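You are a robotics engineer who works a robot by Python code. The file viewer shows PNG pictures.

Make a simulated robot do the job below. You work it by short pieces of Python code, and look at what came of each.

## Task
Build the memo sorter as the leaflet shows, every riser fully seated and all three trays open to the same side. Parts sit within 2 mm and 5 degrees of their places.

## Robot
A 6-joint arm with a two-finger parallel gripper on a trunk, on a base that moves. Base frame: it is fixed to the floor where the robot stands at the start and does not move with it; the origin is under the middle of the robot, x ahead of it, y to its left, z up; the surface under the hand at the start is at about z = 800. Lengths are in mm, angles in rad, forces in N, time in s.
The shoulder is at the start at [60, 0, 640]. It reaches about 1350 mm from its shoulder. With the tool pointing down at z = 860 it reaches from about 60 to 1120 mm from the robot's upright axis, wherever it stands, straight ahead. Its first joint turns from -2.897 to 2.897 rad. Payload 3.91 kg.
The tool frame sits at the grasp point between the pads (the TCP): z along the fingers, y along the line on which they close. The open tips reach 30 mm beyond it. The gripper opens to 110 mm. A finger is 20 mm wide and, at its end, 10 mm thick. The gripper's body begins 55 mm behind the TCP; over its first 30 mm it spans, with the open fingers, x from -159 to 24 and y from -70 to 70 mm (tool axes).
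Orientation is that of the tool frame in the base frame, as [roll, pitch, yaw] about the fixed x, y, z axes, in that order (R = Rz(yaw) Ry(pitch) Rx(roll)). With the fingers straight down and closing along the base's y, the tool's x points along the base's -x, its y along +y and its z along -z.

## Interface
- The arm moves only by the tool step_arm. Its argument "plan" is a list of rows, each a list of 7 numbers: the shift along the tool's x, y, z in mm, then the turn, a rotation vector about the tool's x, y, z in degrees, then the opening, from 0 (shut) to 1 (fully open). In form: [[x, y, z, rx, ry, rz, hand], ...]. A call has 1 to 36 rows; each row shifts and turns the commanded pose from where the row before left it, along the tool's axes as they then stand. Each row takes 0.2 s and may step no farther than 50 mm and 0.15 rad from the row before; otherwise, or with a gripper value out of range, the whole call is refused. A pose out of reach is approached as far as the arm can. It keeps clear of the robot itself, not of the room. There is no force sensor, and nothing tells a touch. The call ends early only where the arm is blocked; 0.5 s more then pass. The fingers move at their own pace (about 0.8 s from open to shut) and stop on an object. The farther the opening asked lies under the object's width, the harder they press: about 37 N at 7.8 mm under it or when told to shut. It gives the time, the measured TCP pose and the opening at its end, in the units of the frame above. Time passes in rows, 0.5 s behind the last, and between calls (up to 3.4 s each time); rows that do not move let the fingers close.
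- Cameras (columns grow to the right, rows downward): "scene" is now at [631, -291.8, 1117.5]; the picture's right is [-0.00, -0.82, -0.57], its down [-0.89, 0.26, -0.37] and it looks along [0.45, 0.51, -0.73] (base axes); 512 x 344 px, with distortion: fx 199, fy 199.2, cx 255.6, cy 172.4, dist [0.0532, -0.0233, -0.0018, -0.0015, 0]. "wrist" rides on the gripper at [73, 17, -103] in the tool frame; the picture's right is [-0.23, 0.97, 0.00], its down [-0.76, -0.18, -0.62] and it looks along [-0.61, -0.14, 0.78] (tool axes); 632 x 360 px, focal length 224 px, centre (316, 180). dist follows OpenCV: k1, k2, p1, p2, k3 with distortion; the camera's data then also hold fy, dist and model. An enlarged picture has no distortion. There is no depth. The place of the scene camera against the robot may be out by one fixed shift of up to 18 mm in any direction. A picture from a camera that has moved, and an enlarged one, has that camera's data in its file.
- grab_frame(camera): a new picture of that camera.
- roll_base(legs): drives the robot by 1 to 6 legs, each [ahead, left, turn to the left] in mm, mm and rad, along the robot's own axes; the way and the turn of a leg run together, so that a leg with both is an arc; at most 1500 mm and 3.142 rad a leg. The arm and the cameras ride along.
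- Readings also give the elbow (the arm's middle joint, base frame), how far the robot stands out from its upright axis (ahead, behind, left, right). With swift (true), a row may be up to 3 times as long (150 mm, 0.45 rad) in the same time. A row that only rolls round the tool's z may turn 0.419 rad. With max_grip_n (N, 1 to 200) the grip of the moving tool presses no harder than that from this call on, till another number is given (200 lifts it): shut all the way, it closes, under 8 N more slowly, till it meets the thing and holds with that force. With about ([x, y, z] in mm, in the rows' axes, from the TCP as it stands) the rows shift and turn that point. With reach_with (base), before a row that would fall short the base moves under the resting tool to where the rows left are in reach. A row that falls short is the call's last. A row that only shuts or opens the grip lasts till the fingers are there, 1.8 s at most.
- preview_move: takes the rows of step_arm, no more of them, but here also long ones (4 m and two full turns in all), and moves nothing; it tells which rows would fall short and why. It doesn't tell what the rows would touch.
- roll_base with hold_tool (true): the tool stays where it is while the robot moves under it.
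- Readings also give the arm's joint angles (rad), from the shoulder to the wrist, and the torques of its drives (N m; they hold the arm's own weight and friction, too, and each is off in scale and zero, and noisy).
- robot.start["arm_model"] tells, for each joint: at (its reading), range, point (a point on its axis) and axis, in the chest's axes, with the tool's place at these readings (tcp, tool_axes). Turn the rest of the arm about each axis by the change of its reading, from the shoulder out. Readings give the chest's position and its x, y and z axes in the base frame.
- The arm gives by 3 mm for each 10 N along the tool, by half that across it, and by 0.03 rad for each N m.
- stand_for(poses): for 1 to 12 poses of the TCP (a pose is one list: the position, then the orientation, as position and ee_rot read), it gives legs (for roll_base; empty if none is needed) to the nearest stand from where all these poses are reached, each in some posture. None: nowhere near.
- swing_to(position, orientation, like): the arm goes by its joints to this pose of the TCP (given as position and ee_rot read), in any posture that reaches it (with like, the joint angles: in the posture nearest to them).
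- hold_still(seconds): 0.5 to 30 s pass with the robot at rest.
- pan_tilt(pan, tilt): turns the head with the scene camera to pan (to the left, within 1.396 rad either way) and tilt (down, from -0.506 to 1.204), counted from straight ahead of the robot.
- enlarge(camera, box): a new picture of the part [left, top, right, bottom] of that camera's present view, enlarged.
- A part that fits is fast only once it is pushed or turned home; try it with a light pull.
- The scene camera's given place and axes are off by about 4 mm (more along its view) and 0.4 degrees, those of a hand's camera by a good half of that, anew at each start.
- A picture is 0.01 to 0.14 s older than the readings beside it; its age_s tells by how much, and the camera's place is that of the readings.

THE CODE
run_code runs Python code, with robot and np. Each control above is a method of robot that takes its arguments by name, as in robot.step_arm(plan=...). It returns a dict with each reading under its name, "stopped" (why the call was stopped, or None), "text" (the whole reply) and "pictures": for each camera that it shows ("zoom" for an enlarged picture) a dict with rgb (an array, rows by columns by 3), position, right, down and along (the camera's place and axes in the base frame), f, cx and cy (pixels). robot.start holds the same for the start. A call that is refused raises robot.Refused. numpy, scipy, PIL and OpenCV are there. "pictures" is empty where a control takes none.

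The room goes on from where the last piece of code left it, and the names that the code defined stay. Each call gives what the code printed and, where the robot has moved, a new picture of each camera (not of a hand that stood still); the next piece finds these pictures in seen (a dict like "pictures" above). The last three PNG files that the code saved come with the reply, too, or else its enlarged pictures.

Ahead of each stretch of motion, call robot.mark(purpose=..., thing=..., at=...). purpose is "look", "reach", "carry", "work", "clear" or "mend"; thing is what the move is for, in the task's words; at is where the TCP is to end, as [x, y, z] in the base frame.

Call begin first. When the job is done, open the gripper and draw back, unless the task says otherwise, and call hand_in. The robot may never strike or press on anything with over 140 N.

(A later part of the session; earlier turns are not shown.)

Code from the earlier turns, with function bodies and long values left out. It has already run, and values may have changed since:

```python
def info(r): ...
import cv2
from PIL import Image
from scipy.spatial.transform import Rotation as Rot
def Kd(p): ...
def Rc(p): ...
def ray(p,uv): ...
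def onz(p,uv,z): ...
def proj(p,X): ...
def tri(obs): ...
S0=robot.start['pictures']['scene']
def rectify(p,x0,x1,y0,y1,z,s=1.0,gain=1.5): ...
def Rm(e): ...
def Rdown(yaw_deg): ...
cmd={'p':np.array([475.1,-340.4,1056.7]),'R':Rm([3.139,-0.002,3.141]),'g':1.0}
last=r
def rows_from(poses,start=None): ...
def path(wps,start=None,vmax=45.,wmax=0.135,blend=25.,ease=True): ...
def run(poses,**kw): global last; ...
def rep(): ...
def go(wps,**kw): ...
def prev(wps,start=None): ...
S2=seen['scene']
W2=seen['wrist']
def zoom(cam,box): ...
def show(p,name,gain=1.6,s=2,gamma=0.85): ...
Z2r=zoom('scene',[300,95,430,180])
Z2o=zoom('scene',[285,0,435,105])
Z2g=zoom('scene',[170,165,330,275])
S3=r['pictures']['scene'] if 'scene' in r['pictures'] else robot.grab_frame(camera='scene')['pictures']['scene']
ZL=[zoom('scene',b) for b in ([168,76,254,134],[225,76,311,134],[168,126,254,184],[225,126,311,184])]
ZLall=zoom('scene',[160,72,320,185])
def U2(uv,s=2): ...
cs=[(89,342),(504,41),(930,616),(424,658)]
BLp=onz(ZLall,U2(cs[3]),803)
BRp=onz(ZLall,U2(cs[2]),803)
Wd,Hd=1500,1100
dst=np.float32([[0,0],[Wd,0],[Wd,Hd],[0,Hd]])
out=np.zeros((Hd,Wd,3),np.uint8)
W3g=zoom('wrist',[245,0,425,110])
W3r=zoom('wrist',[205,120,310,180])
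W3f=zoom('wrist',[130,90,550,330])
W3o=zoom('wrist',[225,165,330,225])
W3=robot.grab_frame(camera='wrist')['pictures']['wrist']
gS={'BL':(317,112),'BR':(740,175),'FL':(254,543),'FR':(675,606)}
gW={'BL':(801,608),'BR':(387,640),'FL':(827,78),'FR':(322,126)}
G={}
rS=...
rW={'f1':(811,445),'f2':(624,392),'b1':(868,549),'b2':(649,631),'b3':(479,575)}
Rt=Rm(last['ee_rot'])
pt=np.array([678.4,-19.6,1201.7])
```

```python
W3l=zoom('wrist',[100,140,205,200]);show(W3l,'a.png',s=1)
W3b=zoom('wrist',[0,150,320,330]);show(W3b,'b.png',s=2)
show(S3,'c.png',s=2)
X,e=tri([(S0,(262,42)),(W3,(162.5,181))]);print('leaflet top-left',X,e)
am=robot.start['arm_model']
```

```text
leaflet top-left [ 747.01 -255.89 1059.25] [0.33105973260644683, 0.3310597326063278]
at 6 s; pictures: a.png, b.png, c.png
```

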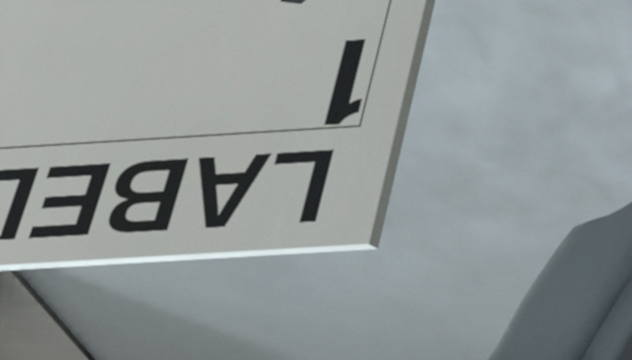

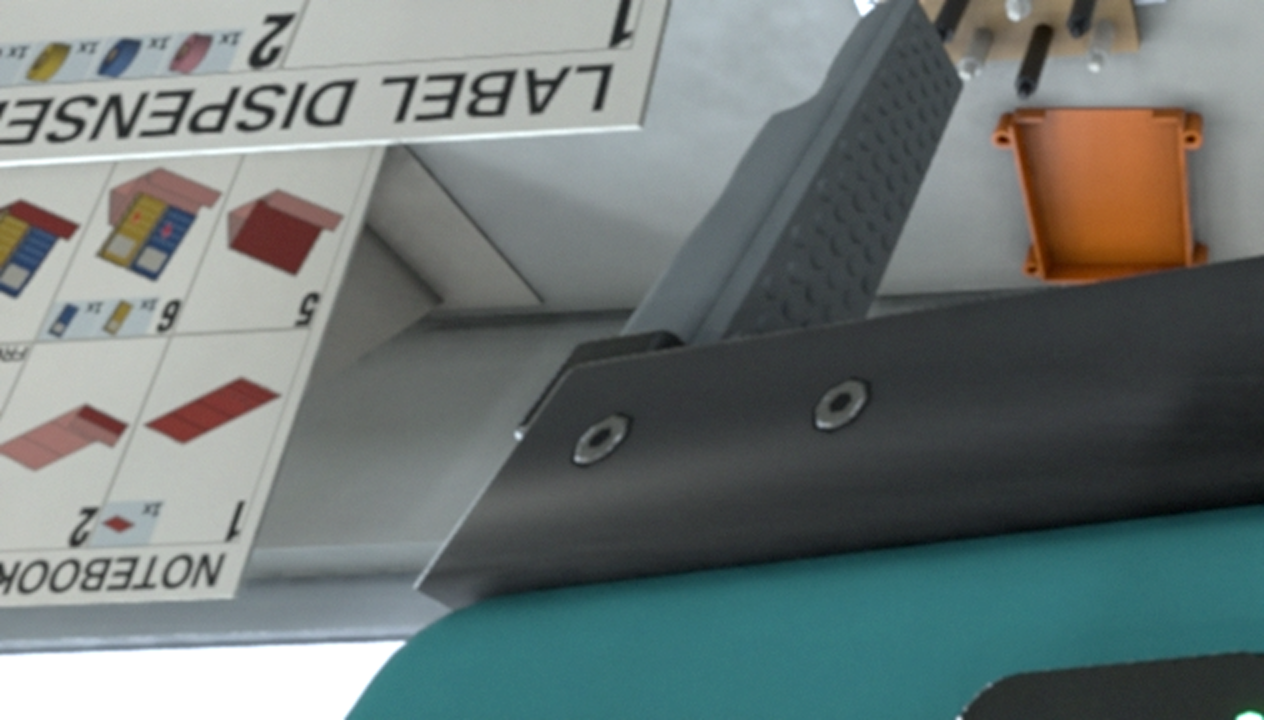

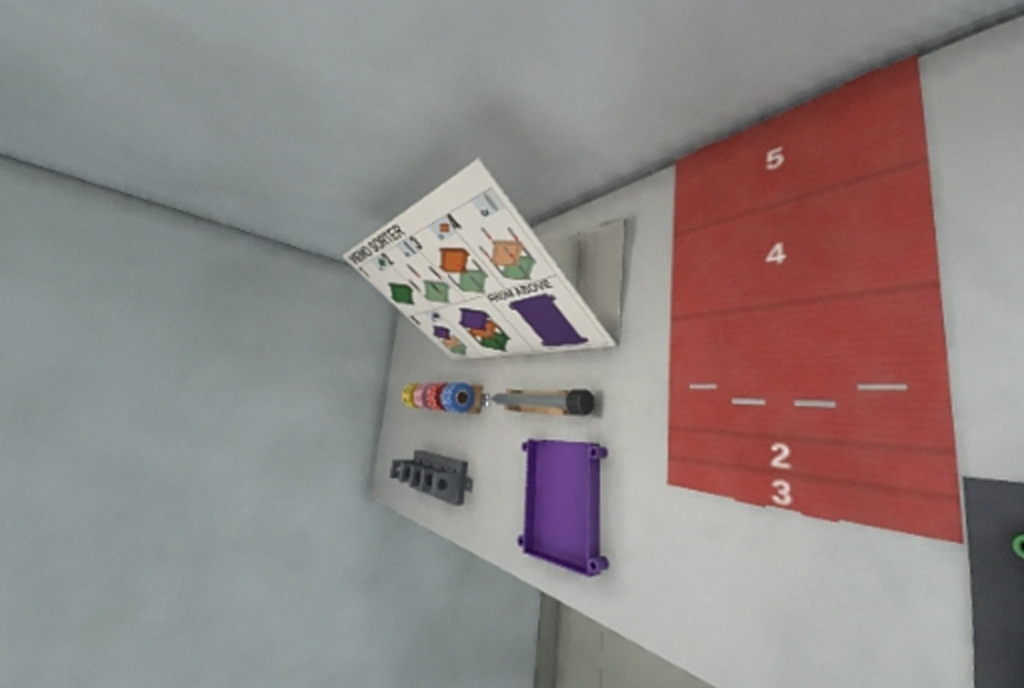

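```python
robot.mark(purpose='look',thing='fingertips and green tray',at=cmd['p'].tolist())
r=robot.pan_tilt(pan=0.0,tilt=0.45);print(r['text'])
S4=robot.grab_frame(camera='scene')['pictures']['scene']
print({k:(np.round(v,4).tolist() if k!='rgb' else v.shape) for k,v in S4.items() if k!='model'})
CH=np.array([61.5,-0.5,638.7]);CR=Rot.from_rotvec([0,-0.0025,0]).as_matrix()
def fk(q):
    R=np.eye(3);t=np.zeros(3);pts=[]
    for i in range(7):
        p=np.array(am['point'][i]);a=np.array(am['axis'][i]);pts.append(CH+CR@(R@p+t))
        if i==2: continue
        Ri=Rot.from_rotvec(a/np.linalg.norm(a)*(q[i]-am['at'][i])).as_matrix()
        t=R@(p-Ri@p)+t;R=R@Ri
    return CH+CR@(R@np.array(am['tcp'])+t),CR@R@np.array(am['tool_axes']).T,pts
from scipy.optimize import least_squares
def ik(p,R,q0=None):
    q0=np.array(last['joint angles'] if q0 is None else q0,float)
    def f(q):
        a,B,_=fk(q);return np.r_[a-p,300*Rot.from_matrix(B@R.T).as_rotvec(),q[2]*100,0.01*(q-q0)]
    s=least_squares(f,q0);return s.x,np.linalg.norm(s.fun[:6])
TH=-8.6
uu=np.array([np.cos(np.radians(TH)),np.sin(np.radians(TH)),0]);vv=np.array([-uu[1],uu[0],0]);zz=np.array([0,0,1.])
def Rlean(yaw,lean): return Rdown(yaw)@Rot.from_euler('y',-lean,degrees=True).as_matrix()
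LT=np.array([749,-256,1060.]);LB=np.array([595,-233,803.])
leaf=np.array([LB+(LT-LB)*a-vv*b for a in np.linspace(0,1,30) for b in np.linspace(0,420,43)])
def clear(p,R,q0=None):
    q,e=ik(np.array(p,float),R,q0);t,_,pts=fk(q)
    def seg(a,b): return min(np.linalg.norm(leaf-(a+(b-a)*s),axis=1).min() for s in np.linspace(0,1,40))
    rail=[t+R@np.array([x,y,z]) for x in(-24,24) for y in(-80,80) for z in(-55,-100)]
    return np.round(q,2),round(e,1),'forearm',round(seg(pts[4],pts[5])),'hand',round(seg(pts[5],t)),'rail',round(min(np.linalg.norm(leaf-c,axis=1).min() for c in rail))
print(fk(last['joint angles'])[0])
RR=Rlean(TH-90,28)
for n,p in (('f1',[843,-155,870]),('f3',[831,-234,870]),('f3up',[831,-234,940]),('b4',[864,-280,870]),('b4up',[864,-280,940]),('f4',[825,-274,858]),('FR',[615,-54,880]),('BR',[748,-75,880])):
    print(n,clear(np.array(p)+vv*5,RR),'| upright',clear(p,Rdown(TH-90))[2:])
```

```text
time_s: 7.8
position: [678.4, -19.6, 1201.7]
ee_rot: [3.139, -0.002, 3.141]
grip_width: 110.0
joint angles: [0.031, 0.084, 0.0, 1.232, 0.002, 1.824, -0.03]
joint torques: [-0.2, -28.17, 0.62, -20.57, -0.1, -0.07, 0.03]
elbow: [155.1, -3.6, 1228.2]
robot x, y, heading: [-1.7, -0.0, -0.0]
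stands out: [791.0, 305.0, 305.0, 305.0]
chest position: [62.5, -0.5, 639.2]
chest axes: [[1.0, 0.0, -0.0033], [0.0, 1.0, 0.0001], [0.0033, -0.0001, 1.0]]
head pan, tilt: [0.002, 0.45]
{'position': [737.6, -18.7, 1222.3], 'right': [-0.0002, -1.0, -0.0027], 'down': [-0.8992, -0.001, 0.4376], 'along': [-0.4376, 0.0025, -0.8992], 'f': 199.0, 'cx': 255.6, 'cy': 172.4, 'fy': 199.2, 'dist': [0.0532, -0.0233, -0.0018, -0.0015, 0.0], 'age_s': 0.044, 'rgb': (344, 512, 3)}
[ 672.75  -17.9  1205.53]
f1 (array([ 0.07,  0.39,  0.  ,  1.49, -0.5 ,  1.34,  1.79]), np.float64(0.0), 'forearm', 209, 'hand', 201, 'rail', 140) | upright ('forearm', 122, 'hand', 138, 'rail', 101)
f3 (array([ 0.17,  0.38,  0.  ,  1.5 , -0.51,  1.29,  1.7 ]), np.float64(0.0), 'forearm', 138, 'hand', 145, 'rail', 79) | upright ('forearm', 56, 'hand', 85, 'rail', 46)
f3up (array([ 0.17,  0.36, -0.  ,  1.4 , -0.5 ,  1.4 ,  1.64]), np.float64(0.0), 'forearm', 156, 'hand', 120, 'rail', 53) | upright ('forearm', 104, 'hand', 85, 'rail', 13)
b4 (array([ 0.22,  0.45,  0.  ,  1.39, -0.51,  1.3 ,  1.64]), np.float64(0.0), 'forearm', 105, 'hand', 147, 'rail', 83) | upright ('forearm', 43, 'hand', 117, 'rail', 79)
b4up (array([ 0.22,  0.44,  0.  ,  1.29, -0.49,  1.41,  1.58]), np.float64(0.0), 'forearm', 128, 'hand', 130, 'rail', 49) | upright ('forearm', 97, 'hand', 117, 'rail', 42)
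f4 (array([ 0.22,  0.39,  0.  ,  1.51, -0.52,  1.25,  1.67]), np.float64(0.0), 'forearm', 100, 'hand', 122, 'rail', 57) | upright ('forearm', 26, 'hand', 78, 'rail', 51)
FR (array([-0.08,  0.01, -0.  ,  1.97, -0.49,  1.32,  1.96]), np.float64(0.0), 'forearm', 314, 'hand', 191, 'rail', 190) | upright ('forearm', 236, 'hand', 186, 'rail', 156)
BR (array([-0.03,  0.22, -0.  ,  1.71, -0.49,  1.34,  1.9 ]), np.float64(0.0), 'forearm', 280, 'hand', 197, 'rail', 191) | upright ('forearm', 183, 'hand', 179, 'rail', 157)
at 8 s; pictures: scene, wrist
```

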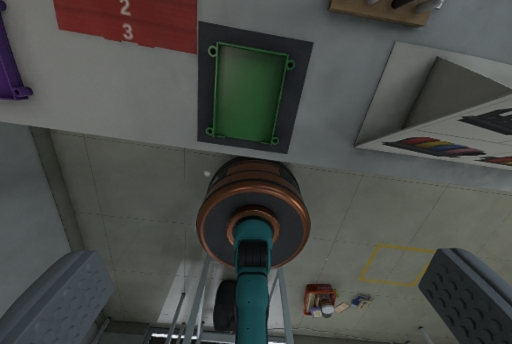

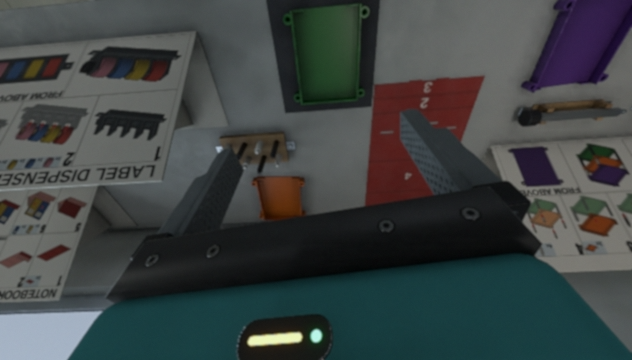

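```python
S4a=zoom('scene',[55,235,145,300]);S4b=zoom('scene',[395,235,485,300]);S4g=zoom('scene',[170,25,340,155])
W4a=zoom('wrist',[185,135,290,195]);W4b=zoom('wrist',[365,100,470,160])
def side(ps,name,gain=1.8,s=1.5):
    ims=[show(p,'tmp.png',gain=gain,s=s) for p in ps];h=max(i.shape[0] for i in ims)
    Image.fromarray(np.hstack([np.pad(i,((0,h-i.shape[0]),(0,0),(0,0))) for i in ims])).save(name)
    import os;os.remove('tmp.png')
show(S4a,'a.png',gain=1.8);show(S4b,'b.png',gain=1.8);show(W4b,'c.png',gain=1.8)
```

```text
at 8 s; pictures: a.png, b.png, c.png
```

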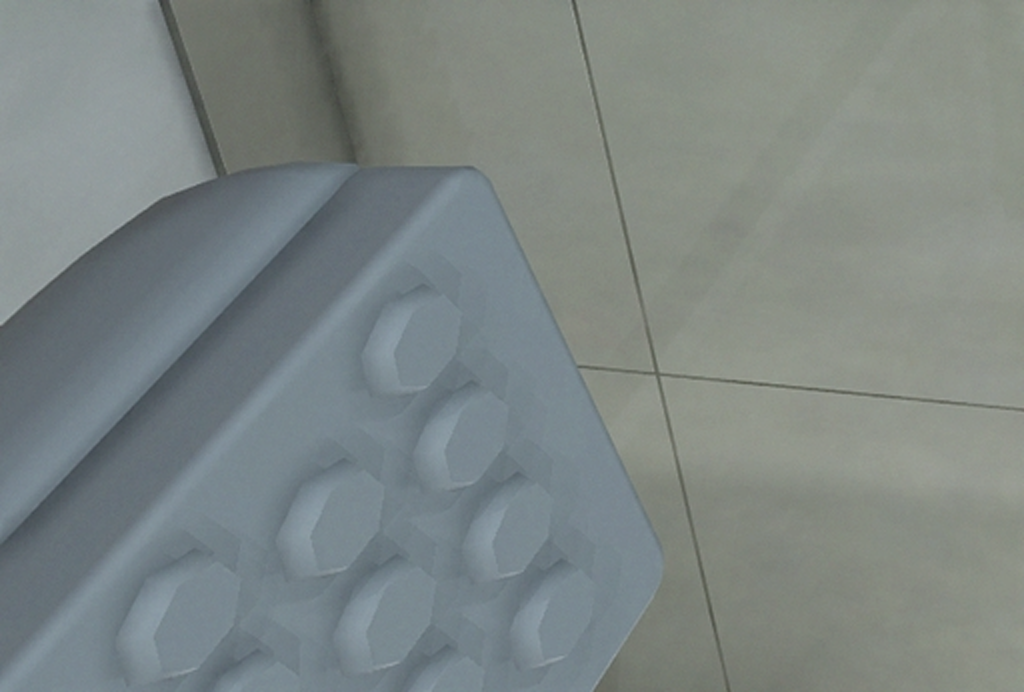

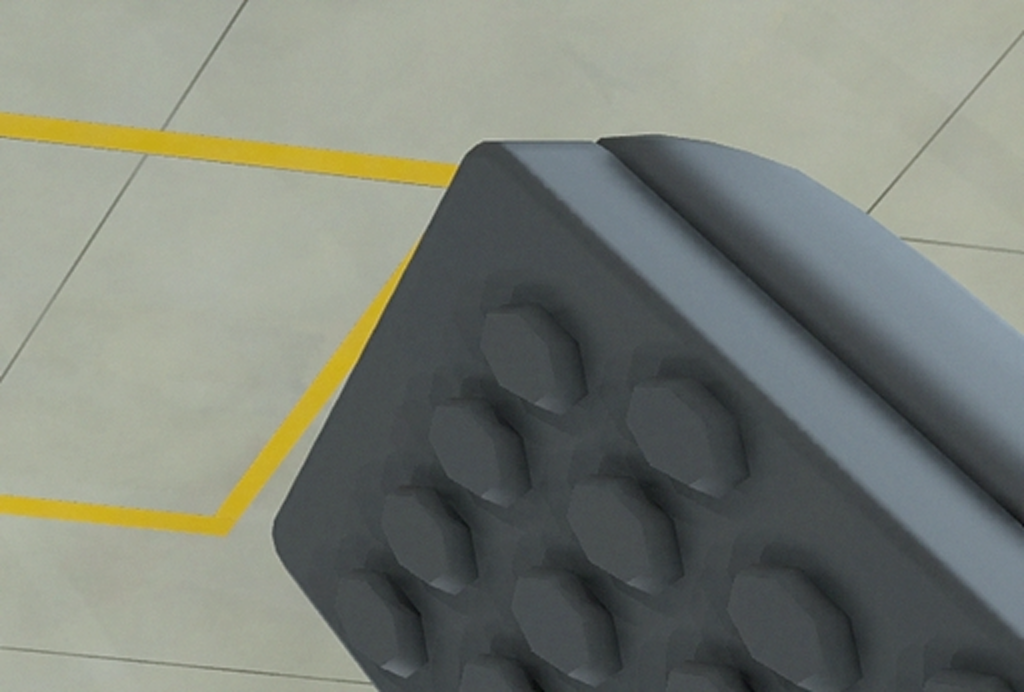

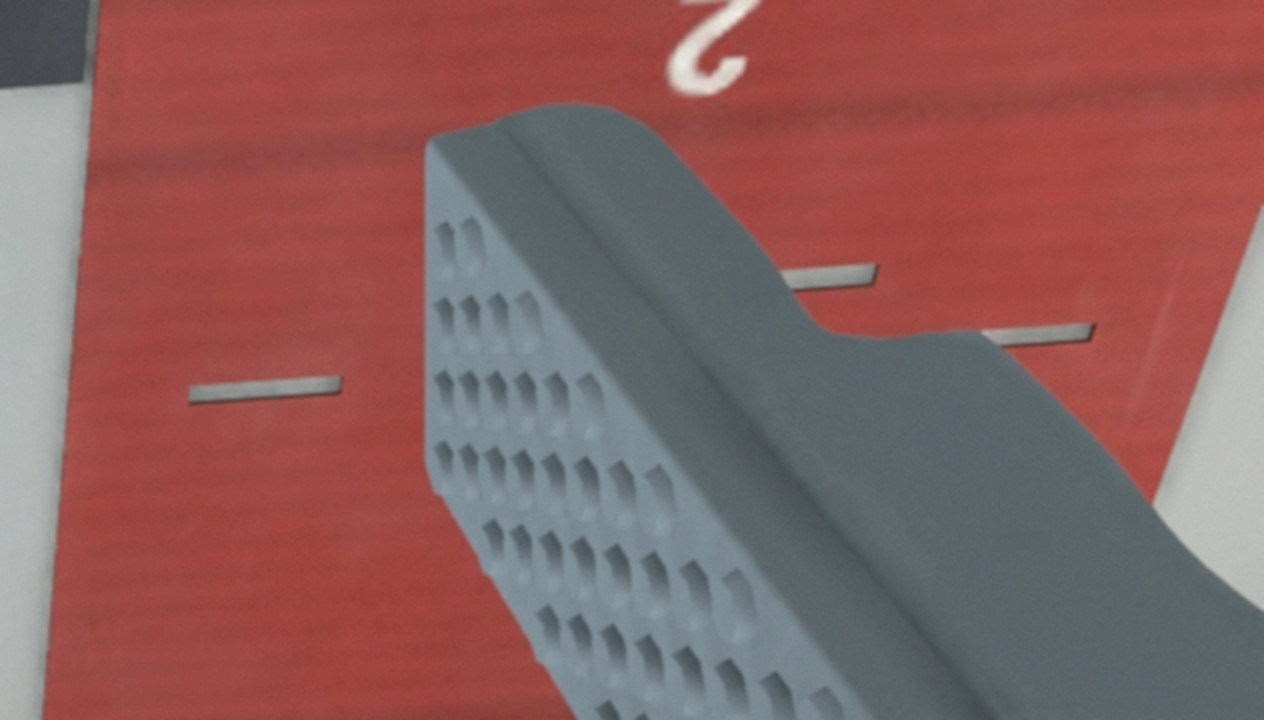

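```python
def clearpath(poses):
    q=None;m=[1e9]*4
    for p,R,g in poses:
        q,e=ik(p,R,q);t,_,pts=fk(q)
        def seg(a,b): return min(np.linalg.norm(leaf-(a+(b-a)*s),axis=1).min() for s in np.linspace(0,1,25))
        rail=[p+R@np.array([x,y,z]) for x in(-24,24) for y in(-75,0,75) for z in(-55,-100)]+[p+R@np.array([85,17,-110])]
        head=[p+R@np.array(c) for c in([-113,0,-130],[-113,30,-130],[-113,-30,-130],[-80,30,-20],[-80,-30,-20])]
        d=[seg(pts[4],pts[5]),seg(pts[5],t),min(np.linalg.norm(leaf-c,axis=1).min() for c in rail),min(np.linalg.norm(leaf-c,axis=1).min() for c in head)]
        m=np.minimum(m,d)
    return dict(zip(['forearm','hand','rail','head'],np.round(m)))
GP=np.array([0,0,12.])
def tcp_for(pt,R,g=GP): return np.array(pt,float)-R@g
stops={}
def stop(name):
    stops[name]={'cmd':(cmd['p'].copy(),cmd['R'].copy()),'p':np.array(last['position']),'R':Rm(last['ee_rot']),'q':last['joint angles'],'tq':last['joint torques'],'g':last['grip_width'],
      'scene':robot.grab_frame(camera='scene')['pictures']['scene'],'wrist':robot.grab_frame(camera='wrist')['pictures']['wrist']}
    return stops[name]
last=r;stop('s4')
h=tcp_for([843.4,-155.5,918],RR)
wps=[(h+[-15,15,50],RR,0.3),(h,RR,0.29)]
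ps=path(wps);print(len(ps),clearpath(ps));prev(wps)
robot.mark(purpose='reach',thing='black riser 1',at=h.tolist())
run(ps);stop('h1');print(last['text'])
```

```text
16 {'forearm': np.float64(219.0), 'hand': np.float64(156.0), 'rail': np.float64(130.0), 'head': np.float64(79.0)}
every row is in reach
t 11.7 pos [ 842.4 -149.5  931. ] err [-1.84  0.43  2.4 ] roterr(deg) [ 0.02  0.23 -0.16] grip 31.8
 q [0.07, 0.353, 0.0, 1.419, -0.492, 1.429, 1.738] tq [0.3, -45.08, -0.23, -20.66, -0.79, 0.05, -0.02] elbow [309.5, -15.6, 1178.6]
time_s: 11.7
position: [842.4, -149.5, 931.0]
ee_rot: [-3.137, 0.489, 1.42]
grip_width: 31.8
joint angles: [0.07, 0.353, 0.0, 1.419, -0.492, 1.429, 1.738]
joint torques: [0.3, -45.08, -0.23, -20.66, -0.79, 0.05, -0.02]
elbow: [309.5, -15.6, 1178.6]
joints allow a turn about the tool's z of: [1.222, -4.712]
robot x, y, heading: [-1.7, -0.0, -0.0]
stands out: [908.0, 305.0, 305.0, 305.0]
chest position: [64.4, -0.9, 639.6]
chest axes: [[1.0, 0.0, -0.0047], [0.0, 1.0, 0.0003], [0.0047, -0.0003, 1.0]]
head pan, tilt: [0.002, 0.45]
at 12 s; pictures: scene, wrist
```

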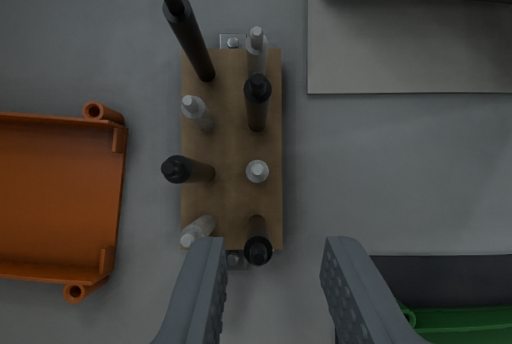

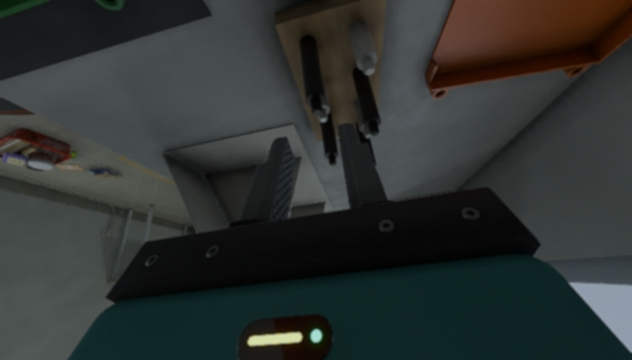

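```python
H1a=zoom('scene',[160,145,360,280]);H1b=zoom('scene',[140,0,340,135]);H1o=zoom('scene',[0,90,320,305]);H1g=zoom('scene',[330,240,490,344])
H1w=zoom('wrist',[230,0,500,160]);H1wl=zoom('wrist',[60,0,220,90]);H1wo=zoom('wrist',[410,0,632,126])
show(H1a,'a.png',gain=2.2);show(H1b,'b.png',gain=2.2);show(H1w,'c.png',gain=2.4)
```

```text
at 12 s; pictures: a.png, b.png, c.png
```

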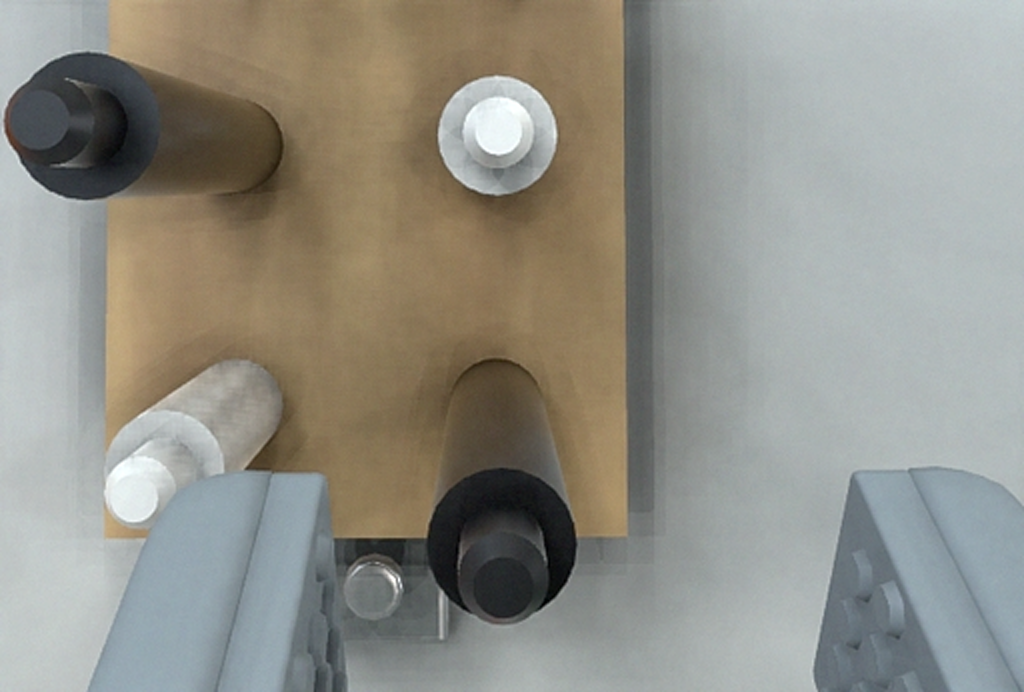

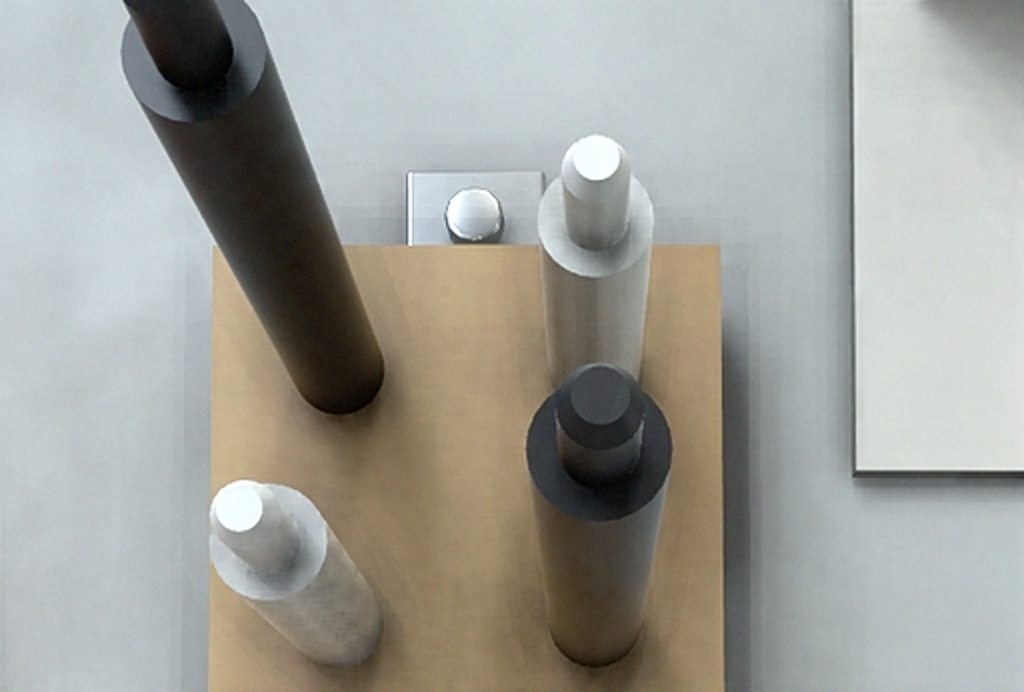

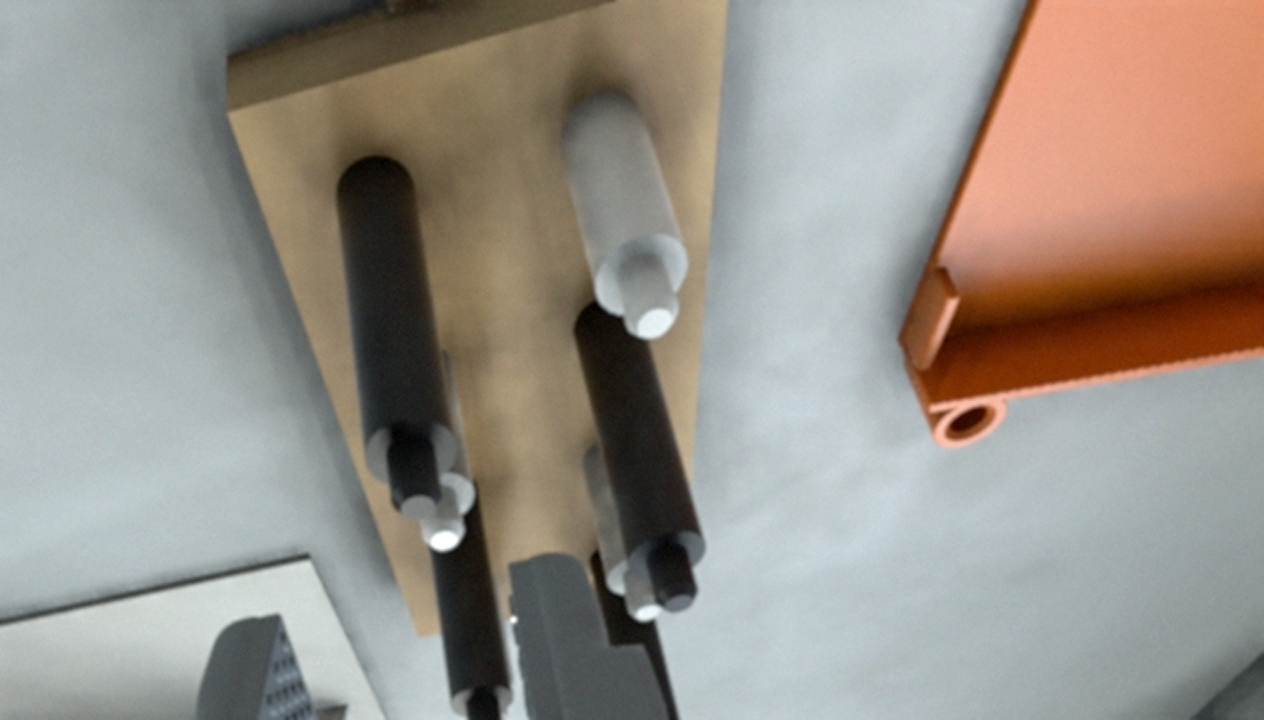

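```python
show(H1o,'a.png',gain=2.2);show(S4g,'b.png',gain=1.8);show(W3o,'c.png',gain=1.6)
```

```text
at 12 s; pictures: a.png, b.png, c.png
```

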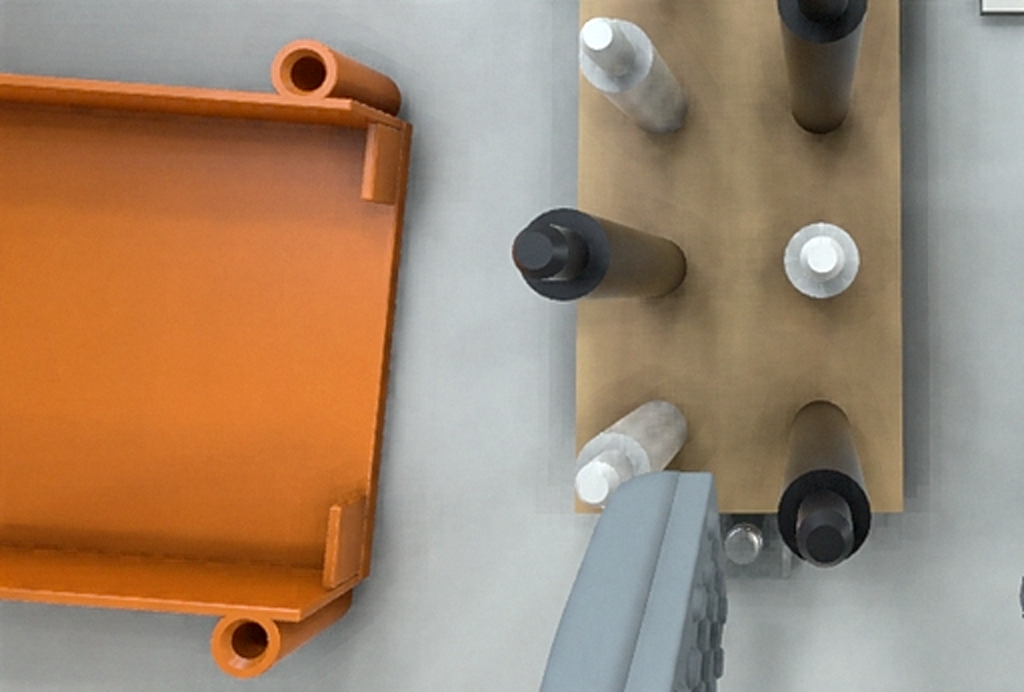

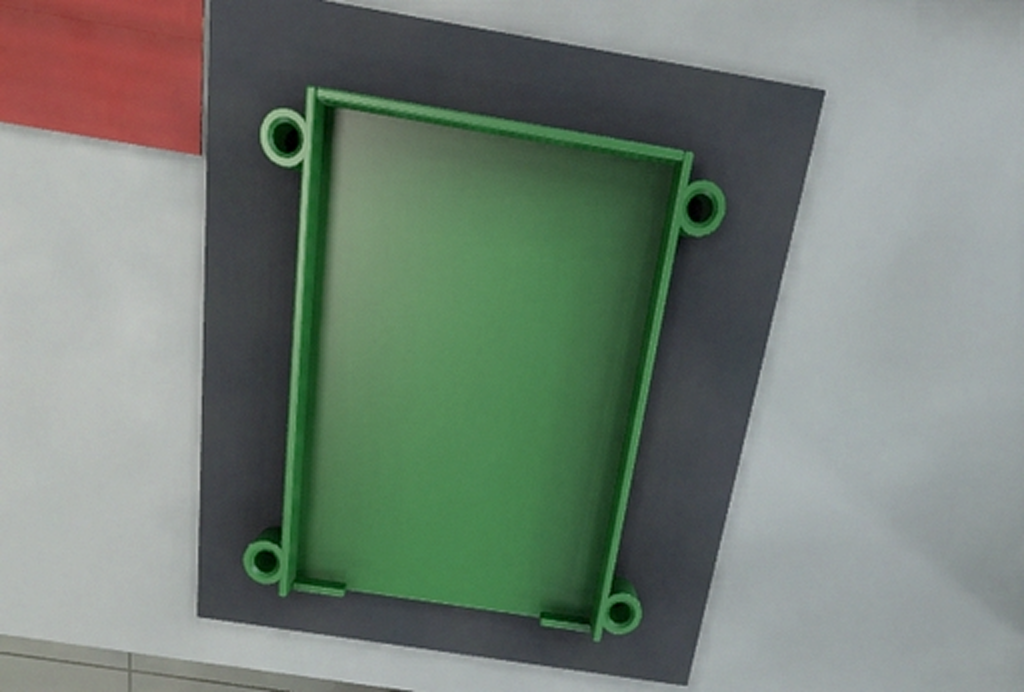

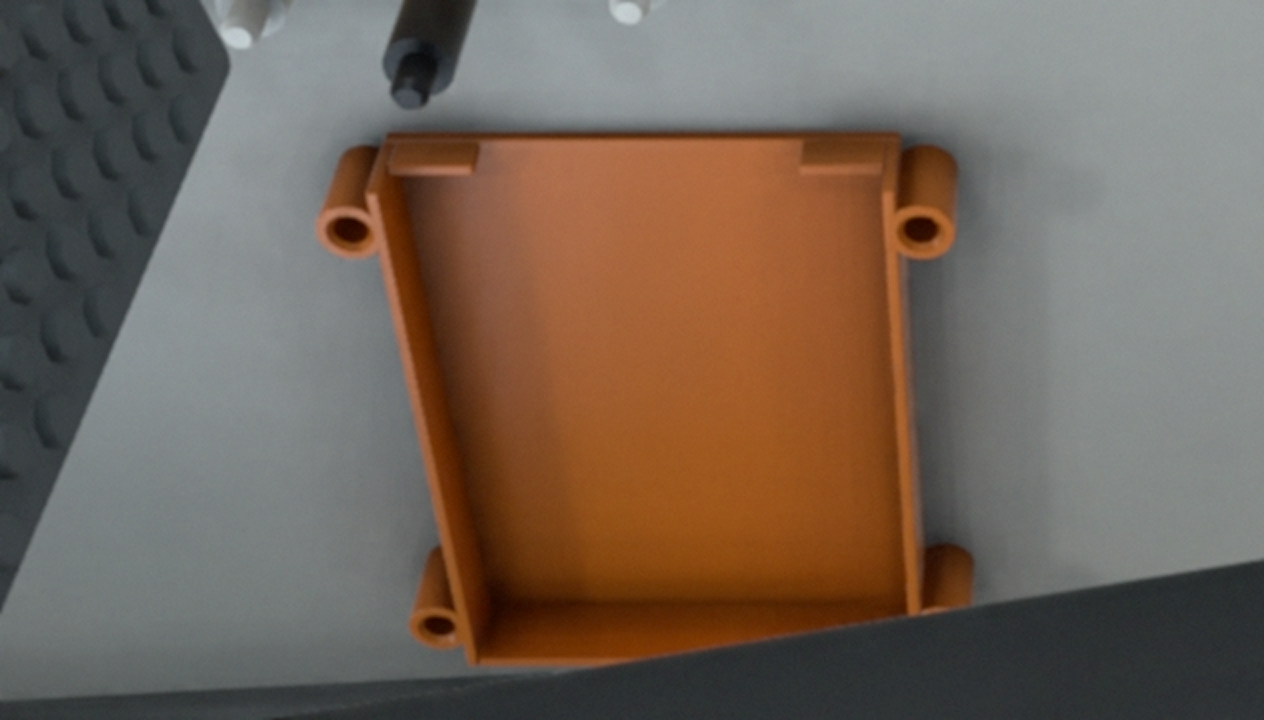

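```python
OBS=[];TOBS=[]
def nrm(p,uv2,s=2):
    K,d=Kd(p);return cv2.undistortPointsIter(np.array([[U2(uv2,s)]],float),K,d,None,None,(3,100,1e-9))[0,0]
def add(st,cam,p,d,sig=1.5):
    for k,uv in d.items(): OBS.append((st,cam,k,nrm(p,uv),sig/2/p['f']))
def addt(cam,p,d,w,sig=3):
    for (sx,sy),uv in d.items(): TOBS.append((cam,sx,sy,w,nrm(p,uv),sig/2/p['f']))
add('s4','s0',Z2g,{'g'+k:v for k,v in gS.items()}|{'matBR':(854,62),'matFL':(166,600),'matFR':(763,688)})
add('s4','w',W3g,{'g'+k:v for k,v in gW.items()}|{'matBL':(874,698)})
add('s4','sA',S4g,{'gBL':(284,137),'gBR':(702,208),'gFL':(264,562),'gFR':(621,613),'matBR':(826,90),'matFL':(198,616),'matFR':(686,685)})
add('s4','s0',Z2r,{k+'t':v for k,v in rS.items()}|{'blkFL':(119,472),'blkFLb':(104,476),'blkBL':(166,157),'blkFR':(751,564),'f1s':(309,367),'f2s':(438,410),'b2s':(524,209),'b1s':(290,212),'plate':(583,645)},2)
add('s4','w',W3r,{k+'t':v for k,v in rW.items()}|{'blkFL':(944,171),'blkFLb':(949,139),'blkBL':(1002,502),'blkFR':(166,224),'f1s':(818,421),'f2s':(636,368),'b2s':(660,607),'b1s':(876,522),'plate':(291,73)},2.5)
add('s4','s0',Z2o,{'oFL':(214,474),'oFR':(659,573),'oBL':(318,21),'oBR':(763,122)})
add('s4','w',W3o,{'oFL':(923,233),'oFR':(348,232),'oBR':(437,626)},2)
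add('h1','sA',H1a,{'b2t':(40,120),'b2s':(88,126),'f2t':(498,132),'f2s':(497.5,135.5),'b1t':(134,496),'b1s':(165,469),'f1t':(504,587),'f1s':(502,542),'blkBL':(104,538),'blkFL':(627,537)})
add('h1','sA',H1b,{'f4t':(596,159),'f4s':(596,221),'f3t':(600,394),'f3s':(599,448),'b3t':(238,506),'b3s':(268,542),'b4s':(195,50),'blkBR':(213,246),'blkFR':(719,245),'plate':(855,470)})
add('h1','sA',H1o,{'oFR':(304,70),'oFL':(246,644)})
add('h1','w',H1w,{'f1t':(417,506),'f1s':(411,452),'f2t':(443,538),'b1t':(654,322),'b1s':(640,276),'b2t':(679,603),'b2s':(666,553),'b3t':(645,612),'blkFL':(229,112),'blkFLb':(227,57),'blkFR':(417,636),'plate':(308,557),'oFR':(969,421)},2)
addt('sA',S4a,{(-1,1):(481,165),(1,1):(668,566)},110,5);addt('sA',S4b,{(-1,-1):(478,139),(1,-1):(268,538)},110,5)
addt('w',W4b,{(1,1):(425,135),(-1,1):(425,472)},110,4);addt('w',W3r,{(1,-1):(329,336),(-1,-1):(473,603)},110,4)
addt('sA',H1a,{(-1,1):(326,474),(-1,-1):(853,471),(1,-1):(812,675)},31.9,3);addt('w',H1w,{(1,1):(509,564),(1,-1):(279,614)},31.9,3)
def intool(p,st): s=stops[st];return s['R'].T@(np.array(p['position'])-s['p']),s['R'].T@Rc(p)
CAM0={'w':intool(stops['s4']['wrist'],'s4'),'sA':intool(S4,'s4'),'s0':intool(S2,'s4')}
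for c in CAM0: print(c,CAM0[c][0])
print(intool(stops['h1']['wrist'],'h1')[0],intool(stops['h1']['scene'],'h1')[0])
CAM0['w']=(np.array([73,17,-103.]),CAM0['w'][1])
PTS={};CAM={};POSE={}
def dR(v): return Rot.from_rotvec(v).as_matrix()
def bundle(verbose=True,sp=0.7,sr=0.0015):
    sts=sorted({o[0] for o in OBS});cams=sorted(CAM0)
    cnt={}
    for o in OBS: cnt.setdefault(o[2],set()).add((o[0],o[1]))
    ks=[k for k in cnt if len(cnt[k])>=2];ob=[o for o in OBS if o[2] in ks]
    X0=[]
    for k in ks:
        A=np.zeros((3,3));b=np.zeros(3)
        for st,c,kk,n,sg in ob:
            if kk!=k: continue
            s=stops[st];C=CAM.get(c,CAM0[c]);o=s['p']+s['R']@C[0];v=s['R']@C[1]@np.r_[n,1];v/=np.linalg.norm(v);M=np.eye(3)-np.outer(v,v);A+=M;b+=M@o
        X0.append(np.linalg.solve(A,b))
    ns,nc=len(sts),len(cams)
    si=np.array([sts.index(o[0]) for o in ob]);ci=np.array([cams.index(o[1]) for o in ob]);ki=np.array([ks.index(o[2]) for o in ob]);N=np.array([o[3] for o in ob]);SG=np.array([o[4] for o in ob])
    def un(x):
        a=x[:6*ns].reshape(ns,6);b=x[6*ns:6*(ns+nc)].reshape(nc,6);e=x[6*(ns+nc):6*(ns+nc)+9];X=x[6*(ns+nc)+9:].reshape(-1,3)
        Ps=[(stops[s]['p']+a[i,:3],dR(a[i,3:]/1000)@stops[s]['R']) for i,s in enumerate(sts)]
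        Cs=[]
        for i,c in enumerate(cams):
            d=b[i]+(e[:6] if c!='w' else 0);Cs.append((CAM0[c][0]+CAM0[c][1]@d[:3],CAM0[c][1]@dR(d[3:]/1000)))
        return a,b,e,X,Ps,Cs
    def f(x,parts=False):
        a,b,e,X,Ps,Cs=un(x)
        Pp=np.array([p[0] for p in Ps]);PR=np.array([p[1] for p in Ps]);Cp=np.array([p[0] for p in Cs]);CRr=np.array([p[1] for p in Cs])
        Y=np.einsum('nji,nj->ni',PR[si],X[ki]-Pp[si]);Y=np.einsum('nji,nj->ni',CRr[ci],Y-Cp[ci])
        r1=(Y[:,:2]/Y[:,2:]-N)/SG[:,None]
        r2=[]
        for c,sx,sy,w,n,sg in TOBS:
            C=Cs[cams.index(c)];y=C[1].T@(np.array([sx*(10+e[6]),sy*(w/2+e[7]),30+e[8]])-C[0]);r2.append((y[:2]/y[2]-n)/sg)
        pr=[(a/np.r_[[sp]*3,[sr*1000]*3]).ravel(),e/np.r_[[8]*3,[10]*3,0.5,0.7,0.3]]
        for i,c in enumerate(cams): pr.append(b[i]/(np.r_[[3]*3,[5]*3] if c=='w' else np.r_[[0.8]*3,[2.5]*3]))
        if parts: return r1,np.array(r2)
        return np.r_[r1.ravel(),np.ravel(r2),np.concatenate(pr)]
    s=least_squares(f,np.r_[np.zeros(6*(ns+nc)+9),np.ravel(X0)],loss='soft_l1',f_scale=2)
    a,b,e,X,Ps,Cs=un(s.x);r1,r2=f(s.x,True)
    PTS.update(dict(zip(ks,X)));CAM.update(dict(zip(cams,Cs)));POSE.update(dict(zip(sts,Ps)))
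    if verbose:
        print('rms',np.sqrt((r1**2).mean()),np.sqrt((r2**2).mean()),'shared',e)
        for o,r_ in zip(ob,r1):
            if abs(r_).max()>2.5: print('  big',o[:3],r_)
        print('tool res',np.round(r2,1).tolist())
        for i,s_ in enumerate(sts): print(s_,'d',a[i],'true-cmd',Ps[i][0]-stops[s_]['cmd'][0],Rot.from_matrix(Ps[i][1]@stops[s_]['cmd'][1].T).as_rotvec(degrees=True))
        for i,c in enumerate(cams): print(c,Cs[i][0],b[i])
bundle()
for k in sorted(PTS): print(k,PTS[k])
```

```text
w [  73.72   18.32 -102.21]
sA [-59.16   0.99 -20.72]
s0 [-110.16    0.82  -19.92]
[  73.73   16.51 -101.27] [-60.71   0.03 -20.26]
rms 0.800365821555465 7.42484869354792 shared [-4.68 -2.58  2.75 -3.87  4.8   2.02 -0.4   0.4   0.02]
  big ('s4', 'w', 'b2t') [-0.29  2.53]
  big ('h1', 'w', 'blkFR') [0.7  2.58]
  big ('h1', 'w', 'plate') [0.56 2.8 ]
tool res [[0.6, -4.0], [1.9, -0.4], [20.0, -4.6], [16.0, -2.2], [0.9, 0.8], [0.8, -0.4], [0.4, -1.4], [0.2, -0.9], [-1.5, 15.8], [-3.9, 15.7], [-3.8, 14.0], [-0.9, -0.2], [1.5, -0.9]]
h1 d [ 0.22 -0.03 -0.97 -0.28 -1.08  1.65] true-cmd [-1.62  0.4   1.43] [ 0.    0.17 -0.07]
s4 d [-0.22  0.03  0.97 -0.17  0.7  -1.82] true-cmd [-1.82  0.43  2.67] [ 0.14  0.15 -0.14]
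s0 [-113.82    4.95  -17.17] [ 0.54 -1.08  0.   -0.2  -2.49 -1.67]
sA [-59.34   6.26 -17.55] [-0.59  1.03  0.03 -0.04  2.92  1.82]
w [  71.3    17.63 -102.2 ] [ 1.    0.69  1.57  3.52 -1.51 -0.6 ]
b1s [ 885.34 -165.02  846.88]
b1t [ 885.55 -165.    857.26]
b2s [ 879.59 -205.06  871.57]
b2t [ 879.71 -205.02  882.18]
b3t [ 873.46 -245.44  856.72]
blkBL [ 907.63 -148.16  812.6 ]
blkFL [ 828.43 -135.49  812.16]
blkFLb [ 828.88 -136.29  795.86]
blkFR [ 803.95 -295.33  812.24]
f1s [ 845.52 -158.82  872.36]
f1t [ 845.56 -158.58  882.73]
f2s [ 839.18 -198.69  848.4 ]
f2t [ 839.33 -198.82  857.21]
f3t [ 833.27 -239.58  882.06]
f4t [ 827.01 -278.99  857.52]
gBL [769.52  55.44 826.74]
gBR [749.58 -76.42 824.39]
gFL [635.88  75.68 827.93]
gFR [615.48 -55.48 826.86]
matBR [ 784.55 -118.67  798.11]
matFL [607.59 109.96 803.65]
matFR [576.83 -86.79 801.72]
oBR [1095.67 -301.4   809.25]
oFL [ 984.54 -132.47  819.25]
oFR [ 955.64 -265.26  817.06]
plate [ 783.8  -261.39  798.5 ]
at 12 s; pictures: none, as the robot has not moved
```

```python
TOBS=[]
def addt(st,cam,p,d,w,sig=3):
    for (sx,sy),uv in d.items(): TOBS.append((st,cam,sx,sy,w,nrm(p,uv),sig/2/p['f']))
addt('s4','sA',S4a,{(-1,1):(481,165),(1,1):(668,566)},110,5);addt('s4','sA',S4b,{(-1,-1):(478,139),(1,-1):(268,538)},110,5)
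addt('s4','w',W4b,{(1,1):(425,135),(-1,1):(425,472)},110,4);addt('s4','w',W3r,{(1,-1):(329,336),(-1,-1):(473,603)},110,4)
addt('h1','sA',H1a,{(-1,1):(326,474),(-1,-1):(853,471),(1,-1):(812,675)},31.9,3);addt('h1','w',H1w,{(1,1):(509,564),(1,-1):(279,614)},31.9,3)
for t in TOBS: print(t[:5],np.round(t[5],4).tolist())
WS=np.zeros(3)
def bundle(verbose=True,sp=0.7,sr=0.0015):
    global WS,FE
    sts=sorted({o[0] for o in OBS});cams=sorted(CAM0)
    cnt={}
    for o in OBS: cnt.setdefault(o[2],set()).add((o[0],o[1]))
    ks=[k for k in cnt if len(cnt[k])>=2];ob=[o for o in OBS if o[2] in ks]
    X0=[]
    for k in ks:
        A=np.zeros((3,3));b=np.zeros(3)
        for st,c,kk,n,sg in ob:
            if kk!=k: continue
            s=stops[st];C=CAM0[c];o=s['p']+s['R']@C[0];v=s['R']@C[1]@np.r_[n,1];v/=np.linalg.norm(v);M=np.eye(3)-np.outer(v,v);A+=M;b+=M@o
        X0.append(np.linalg.solve(A,b))
    ns,nc=len(sts),len(cams);NE=12
    si=np.array([sts.index(o[0]) for o in ob]);ci=np.array([cams.index(o[1]) for o in ob]);ki=np.array([ks.index(o[2]) for o in ob]);N=np.array([o[3] for o in ob]);SG=np.array([o[4] for o in ob])
    iss=np.array([o[1]!='w' for o in ob])[:,None]
    def un(x):
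        a=x[:6*ns].reshape(ns,6);b=x[6*ns:6*(ns+nc)].reshape(nc,6);e=x[6*(ns+nc):6*(ns+nc)+NE];X=x[6*(ns+nc)+NE:].reshape(-1,3)
        Ps=[(stops[s]['p']+a[i,:3],dR(a[i,3:]/1000)@stops[s]['R']) for i,s in enumerate(sts)]
        Cs=[]
        for i,c in enumerate(cams):
            d=b[i]+(e[:6] if c!='w' else 0);Cs.append((CAM0[c][0]+CAM0[c][1]@d[:3],CAM0[c][1]@dR(d[3:]/1000)))
        return a,b,e,X,Ps,Cs
    def f(x,parts=False):
        a,b,e,X,Ps,Cs=un(x);ws=e[9:12]
        Pp=np.array([p[0] for p in Ps]);PR=np.array([p[1] for p in Ps]);Cp=np.array([p[0] for p in Cs]);CRr=np.array([p[1] for p in Cs])
        Y=np.einsum('nji,nj->ni',PR[si],X[ki]-Pp[si]-iss*ws);Y=np.einsum('nji,nj->ni',CRr[ci],Y-Cp[ci])
        r1=(Y[:,:2]/Y[:,2:]-N)/SG[:,None]
        r2=[]
        for st,c,sx,sy,w,n,sg in TOBS:
            C=Cs[cams.index(c)];y=C[1].T@(np.array([sx*(10+e[6]),sy*(w/2+e[7]),30+e[8]])-C[0]-(stops[st]['R'].T@ws if c!='w' else 0));r2.append((y[:2]/y[2]-n)/sg)
        pr=[(a/np.r_[[sp]*3,[sr*1000]*3]).ravel(),e/np.r_[[5]*3,[10]*3,0.5,0.7,0.3,10,10,10]]
        for i,c in enumerate(cams): pr.append(b[i]/(np.r_[[3]*3,[5]*3] if c=='w' else np.r_[[0.8]*3,[2.5]*3]))
        if parts: return r1,np.array(r2)
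        return np.r_[r1.ravel(),np.ravel(r2),np.concatenate(pr)]
    s=least_squares(f,np.r_[np.zeros(6*(ns+nc)+NE),np.ravel(X0)],loss='soft_l1',f_scale=2)
    a,b,e,X,Ps,Cs=un(s.x);r1,r2=f(s.x,True);WS=e[9:12].copy();FE=e[6:9].copy()
    PTS.update(dict(zip(ks,X)));CAM.update(dict(zip(cams,Cs)));POSE.update(dict(zip(sts,Ps)))
    if verbose:
        print('rms',np.sqrt((r1**2).mean()),np.sqrt((r2**2).mean()),'shared',e)
        for o,r_ in zip(ob,r1):
            if abs(r_).max()>2.5: print('  big',o[:3],r_)
        print('tool res',np.round(r2,1).tolist())
        for i,s_ in enumerate(sts): print(s_,'d',a[i],'true-cmd',Ps[i][0]-stops[s_]['cmd'][0],Rot.from_matrix(Ps[i][1]@stops[s_]['cmd'][1].T).as_rotvec(degrees=True))
        for i,c in enumerate(cams): print(c,Cs[i][0],b[i])
bundle()
for k in sorted(PTS): print(k,PTS[k])
```

```text
('s4', 'sA', -1, 1, 110) [-0.7733, 0.3824]
('s4', 'sA', 1, 1, 110) [-0.6867, 0.5681]
('s4', 'sA', -1, -1, 110) [0.8941, 0.3731]
('s4', 'sA', 1, -1, 110) [0.7955, 0.5604]
('s4', 'w', 1, 1, 110) [0.3767, -0.3077]
('s4', 'w', -1, 1, 110) [0.3767, -0.1821]
('s4', 'w', 1, -1, 110) [-0.3748, -0.1433]
('s4', 'w', -1, -1, 110) [-0.3211, -0.0438]
('h1', 'sA', -1, 1, 31.9) [-0.1586, 0.3233]
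('h1', 'sA', -1, -1, 31.9) [0.3538, 0.3203]
('h1', 'sA', 1, -1, 31.9) [0.3139, 0.5187]
('h1', 'w', 1, 1, 31.9) [0.0963, -0.245]
('h1', 'w', 1, -1, 31.9) [-0.1323, -0.1953]
rms 0.5188622785743279 0.4778198833197229 shared [-1.42 -0.6   3.56 -3.6  -2.77  6.08 -0.37  0.73  0.02  3.71  1.05  1.46]
tool res [[-0.9, -0.2], [0.1, 0.2], [0.5, 0.2], [0.1, 0.5], [-0.5, 0.6], [-0.4, -1.1], [-0.2, -0.3], [-0.2, -0.3], [-0.1, -0.4], [-0.6, -0.3], [-0.2, -0.5], [-0.9, -0.2], [0.6, -0.5]]
h1 d [-0.18 -0.26 -0.32  0.11 -0.22  0.86] true-cmd [-2.02  0.17  2.08] [ 0.02  0.22 -0.11]
s4 d [ 0.18  0.26  0.32  0.06 -0.28 -0.6 ] true-cmd [-1.42  0.66  2.02] [ 0.15  0.1  -0.07]
s0 [-110.98    2.15  -16.28] [ 0.08 -0.22  0.07  1.26 -0.5   0.03]
sA [-57.96   2.52 -17.33] [-0.11  0.2   0.01 -1.51  0.33  0.33]
w [  72.46   17.67 -102.8 ] [ 0.77  0.17  0.39 -0.87  0.5   3.27]
b1s [ 885.7  -163.04  850.32]
b1t [ 885.85 -163.03  860.52]
b2s [ 879.72 -202.54  874.71]
b2t [ 879.76 -202.51  885.15]
b3t [ 873.61 -242.2   860.3 ]
blkBL [ 908.42 -146.3   815.98]
blkFL [ 829.8  -133.78  815.67]
blkFLb [ 830.   -134.18  800.58]
blkFR [ 805.18 -291.79  814.82]
f1s [ 846.27 -156.87  875.13]
f1t [ 846.23 -156.65  885.38]
f2s [ 840.12 -196.19  851.26]
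f2t [ 840.15 -196.28  860.34]
f3t [ 833.98 -235.96  885.51]
f4t [ 827.73 -275.92  859.42]
gBL [772.39  56.82 825.64]
gBR [751.77 -75.24 824.61]
gFL [638.12  77.63 826.64]
gFR [617.52 -53.9  826.  ]
matBR [ 786.49 -117.44  798.81]
matFL [610.28 112.16 803.31]
matFR [578.04 -85.12 799.11]
oBR [1088.2  -293.96  820.15]
oFL [ 984.58 -130.92  823.27]
oFR [ 954.66 -261.71  821.95]
plate [ 785.39 -258.22  800.99]
at 12 s; pictures: none, as the robot has not moved
```

```python
def tray_(cam,n,R=None):
    C=CAM[cam];o=C[0]+((R.T@WS) if cam!='w' else 0);v=C[1]@np.r_[n,1];return o,v/np.linalg.norm(v)
for uv in ((980,333),(830,333),(660,140),(1160,515)):
    o,v=tray_('w',nrm(W4b,uv));print('finger outline',o+v*(8-o[0])/v[0])
OFF=np.array([-2.0,0.2,2.1])
f1=np.array([846.25,-156.8,855])
t=tcp_for(f1,RR)-OFF
wps=[(t+[0,0,40],RR,0.225,25),(t,RR,0.225,25)]
robot.mark(purpose='reach',thing='black riser 1',at=t.tolist())
ps=path(wps,blend=10)+[(t,RR,0.225),(t,RR,0.0)]
print(len(ps))
run(ps);stop('g1');
```

```text
finger outline [ 8.   71.21  3.33]
finger outline [ 8.   66.08  5.8 ]
finger outline [ 8.   66.51 27.45]
finger outline [  8.    70.96 -12.28]
8
t 13.8 pos [ 846.1 -152.1  865.8] err [-2.99 -0.67  2.3 ] roterr(deg) [-0.14 -0.01 -0.14] grip 13.2
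 q [0.07, 0.38, 0.0, 1.499, -0.504, 1.333, 1.792] tq [-0.19, -45.36, 0.64, -21.32, -0.8, 0.16, 0.01] elbow [325.6, -18.0, 1174.3]
at 14 s; pictures: scene, wrist
```

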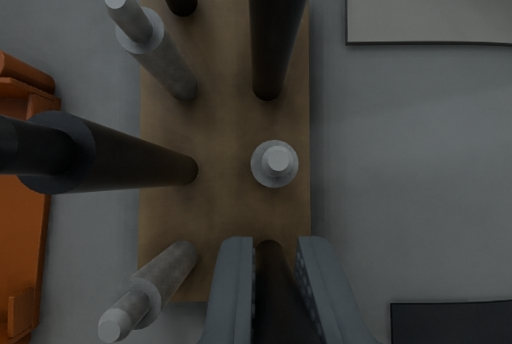

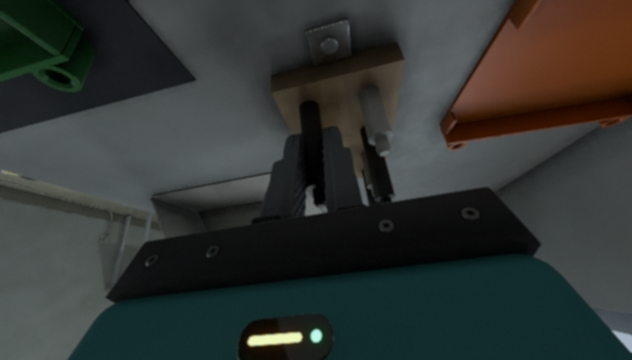

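```python
h=tcp_for([617.5,-53.9,826+50+8],RR)-np.array([-1.2,0.2,1.5])
p0=cmd['p'].copy()
wps=[(p0+[0,0,22],RR,0,14),(p0+[0,0,55],RR,0,35),(h+[0,0,28],RR,0),(h,RR,0,20)]
ps=path(wps,blend=16);print(len(ps),clearpath(ps))
robot.mark(purpose='carry',thing='black riser 1',at=h.tolist())
run(ps);stop('i1');
I1s=zoom('scene',[210,175,330,275]);I1w=zoom('wrist',[250,60,390,150])
show(I1s,'a.png',gain=2.4);show(I1w,'b.png',gain=2.6)
```

```text
10 {'forearm': np.float64(209.0), 'hand': np.float64(158.0), 'rail': np.float64(132.0), 'head': np.float64(84.0)}
t 16.4 pos [615.4 -48.4 894.5] err [-4.14  0.13  1.4 ] roterr(deg) [-0.15 -0.11 -0.2 ] grip 13.2
 q [-0.084, -0.007, 0.0, 1.948, -0.489, 1.349, 1.953] tq [-0.51, -23.47, -0.18, -20.86, -0.75, 0.21, 0.0] elbow [102.0, 2.1, 1235.0]
at 16 s; pictures: scene, wrist, a.png, b.png
```

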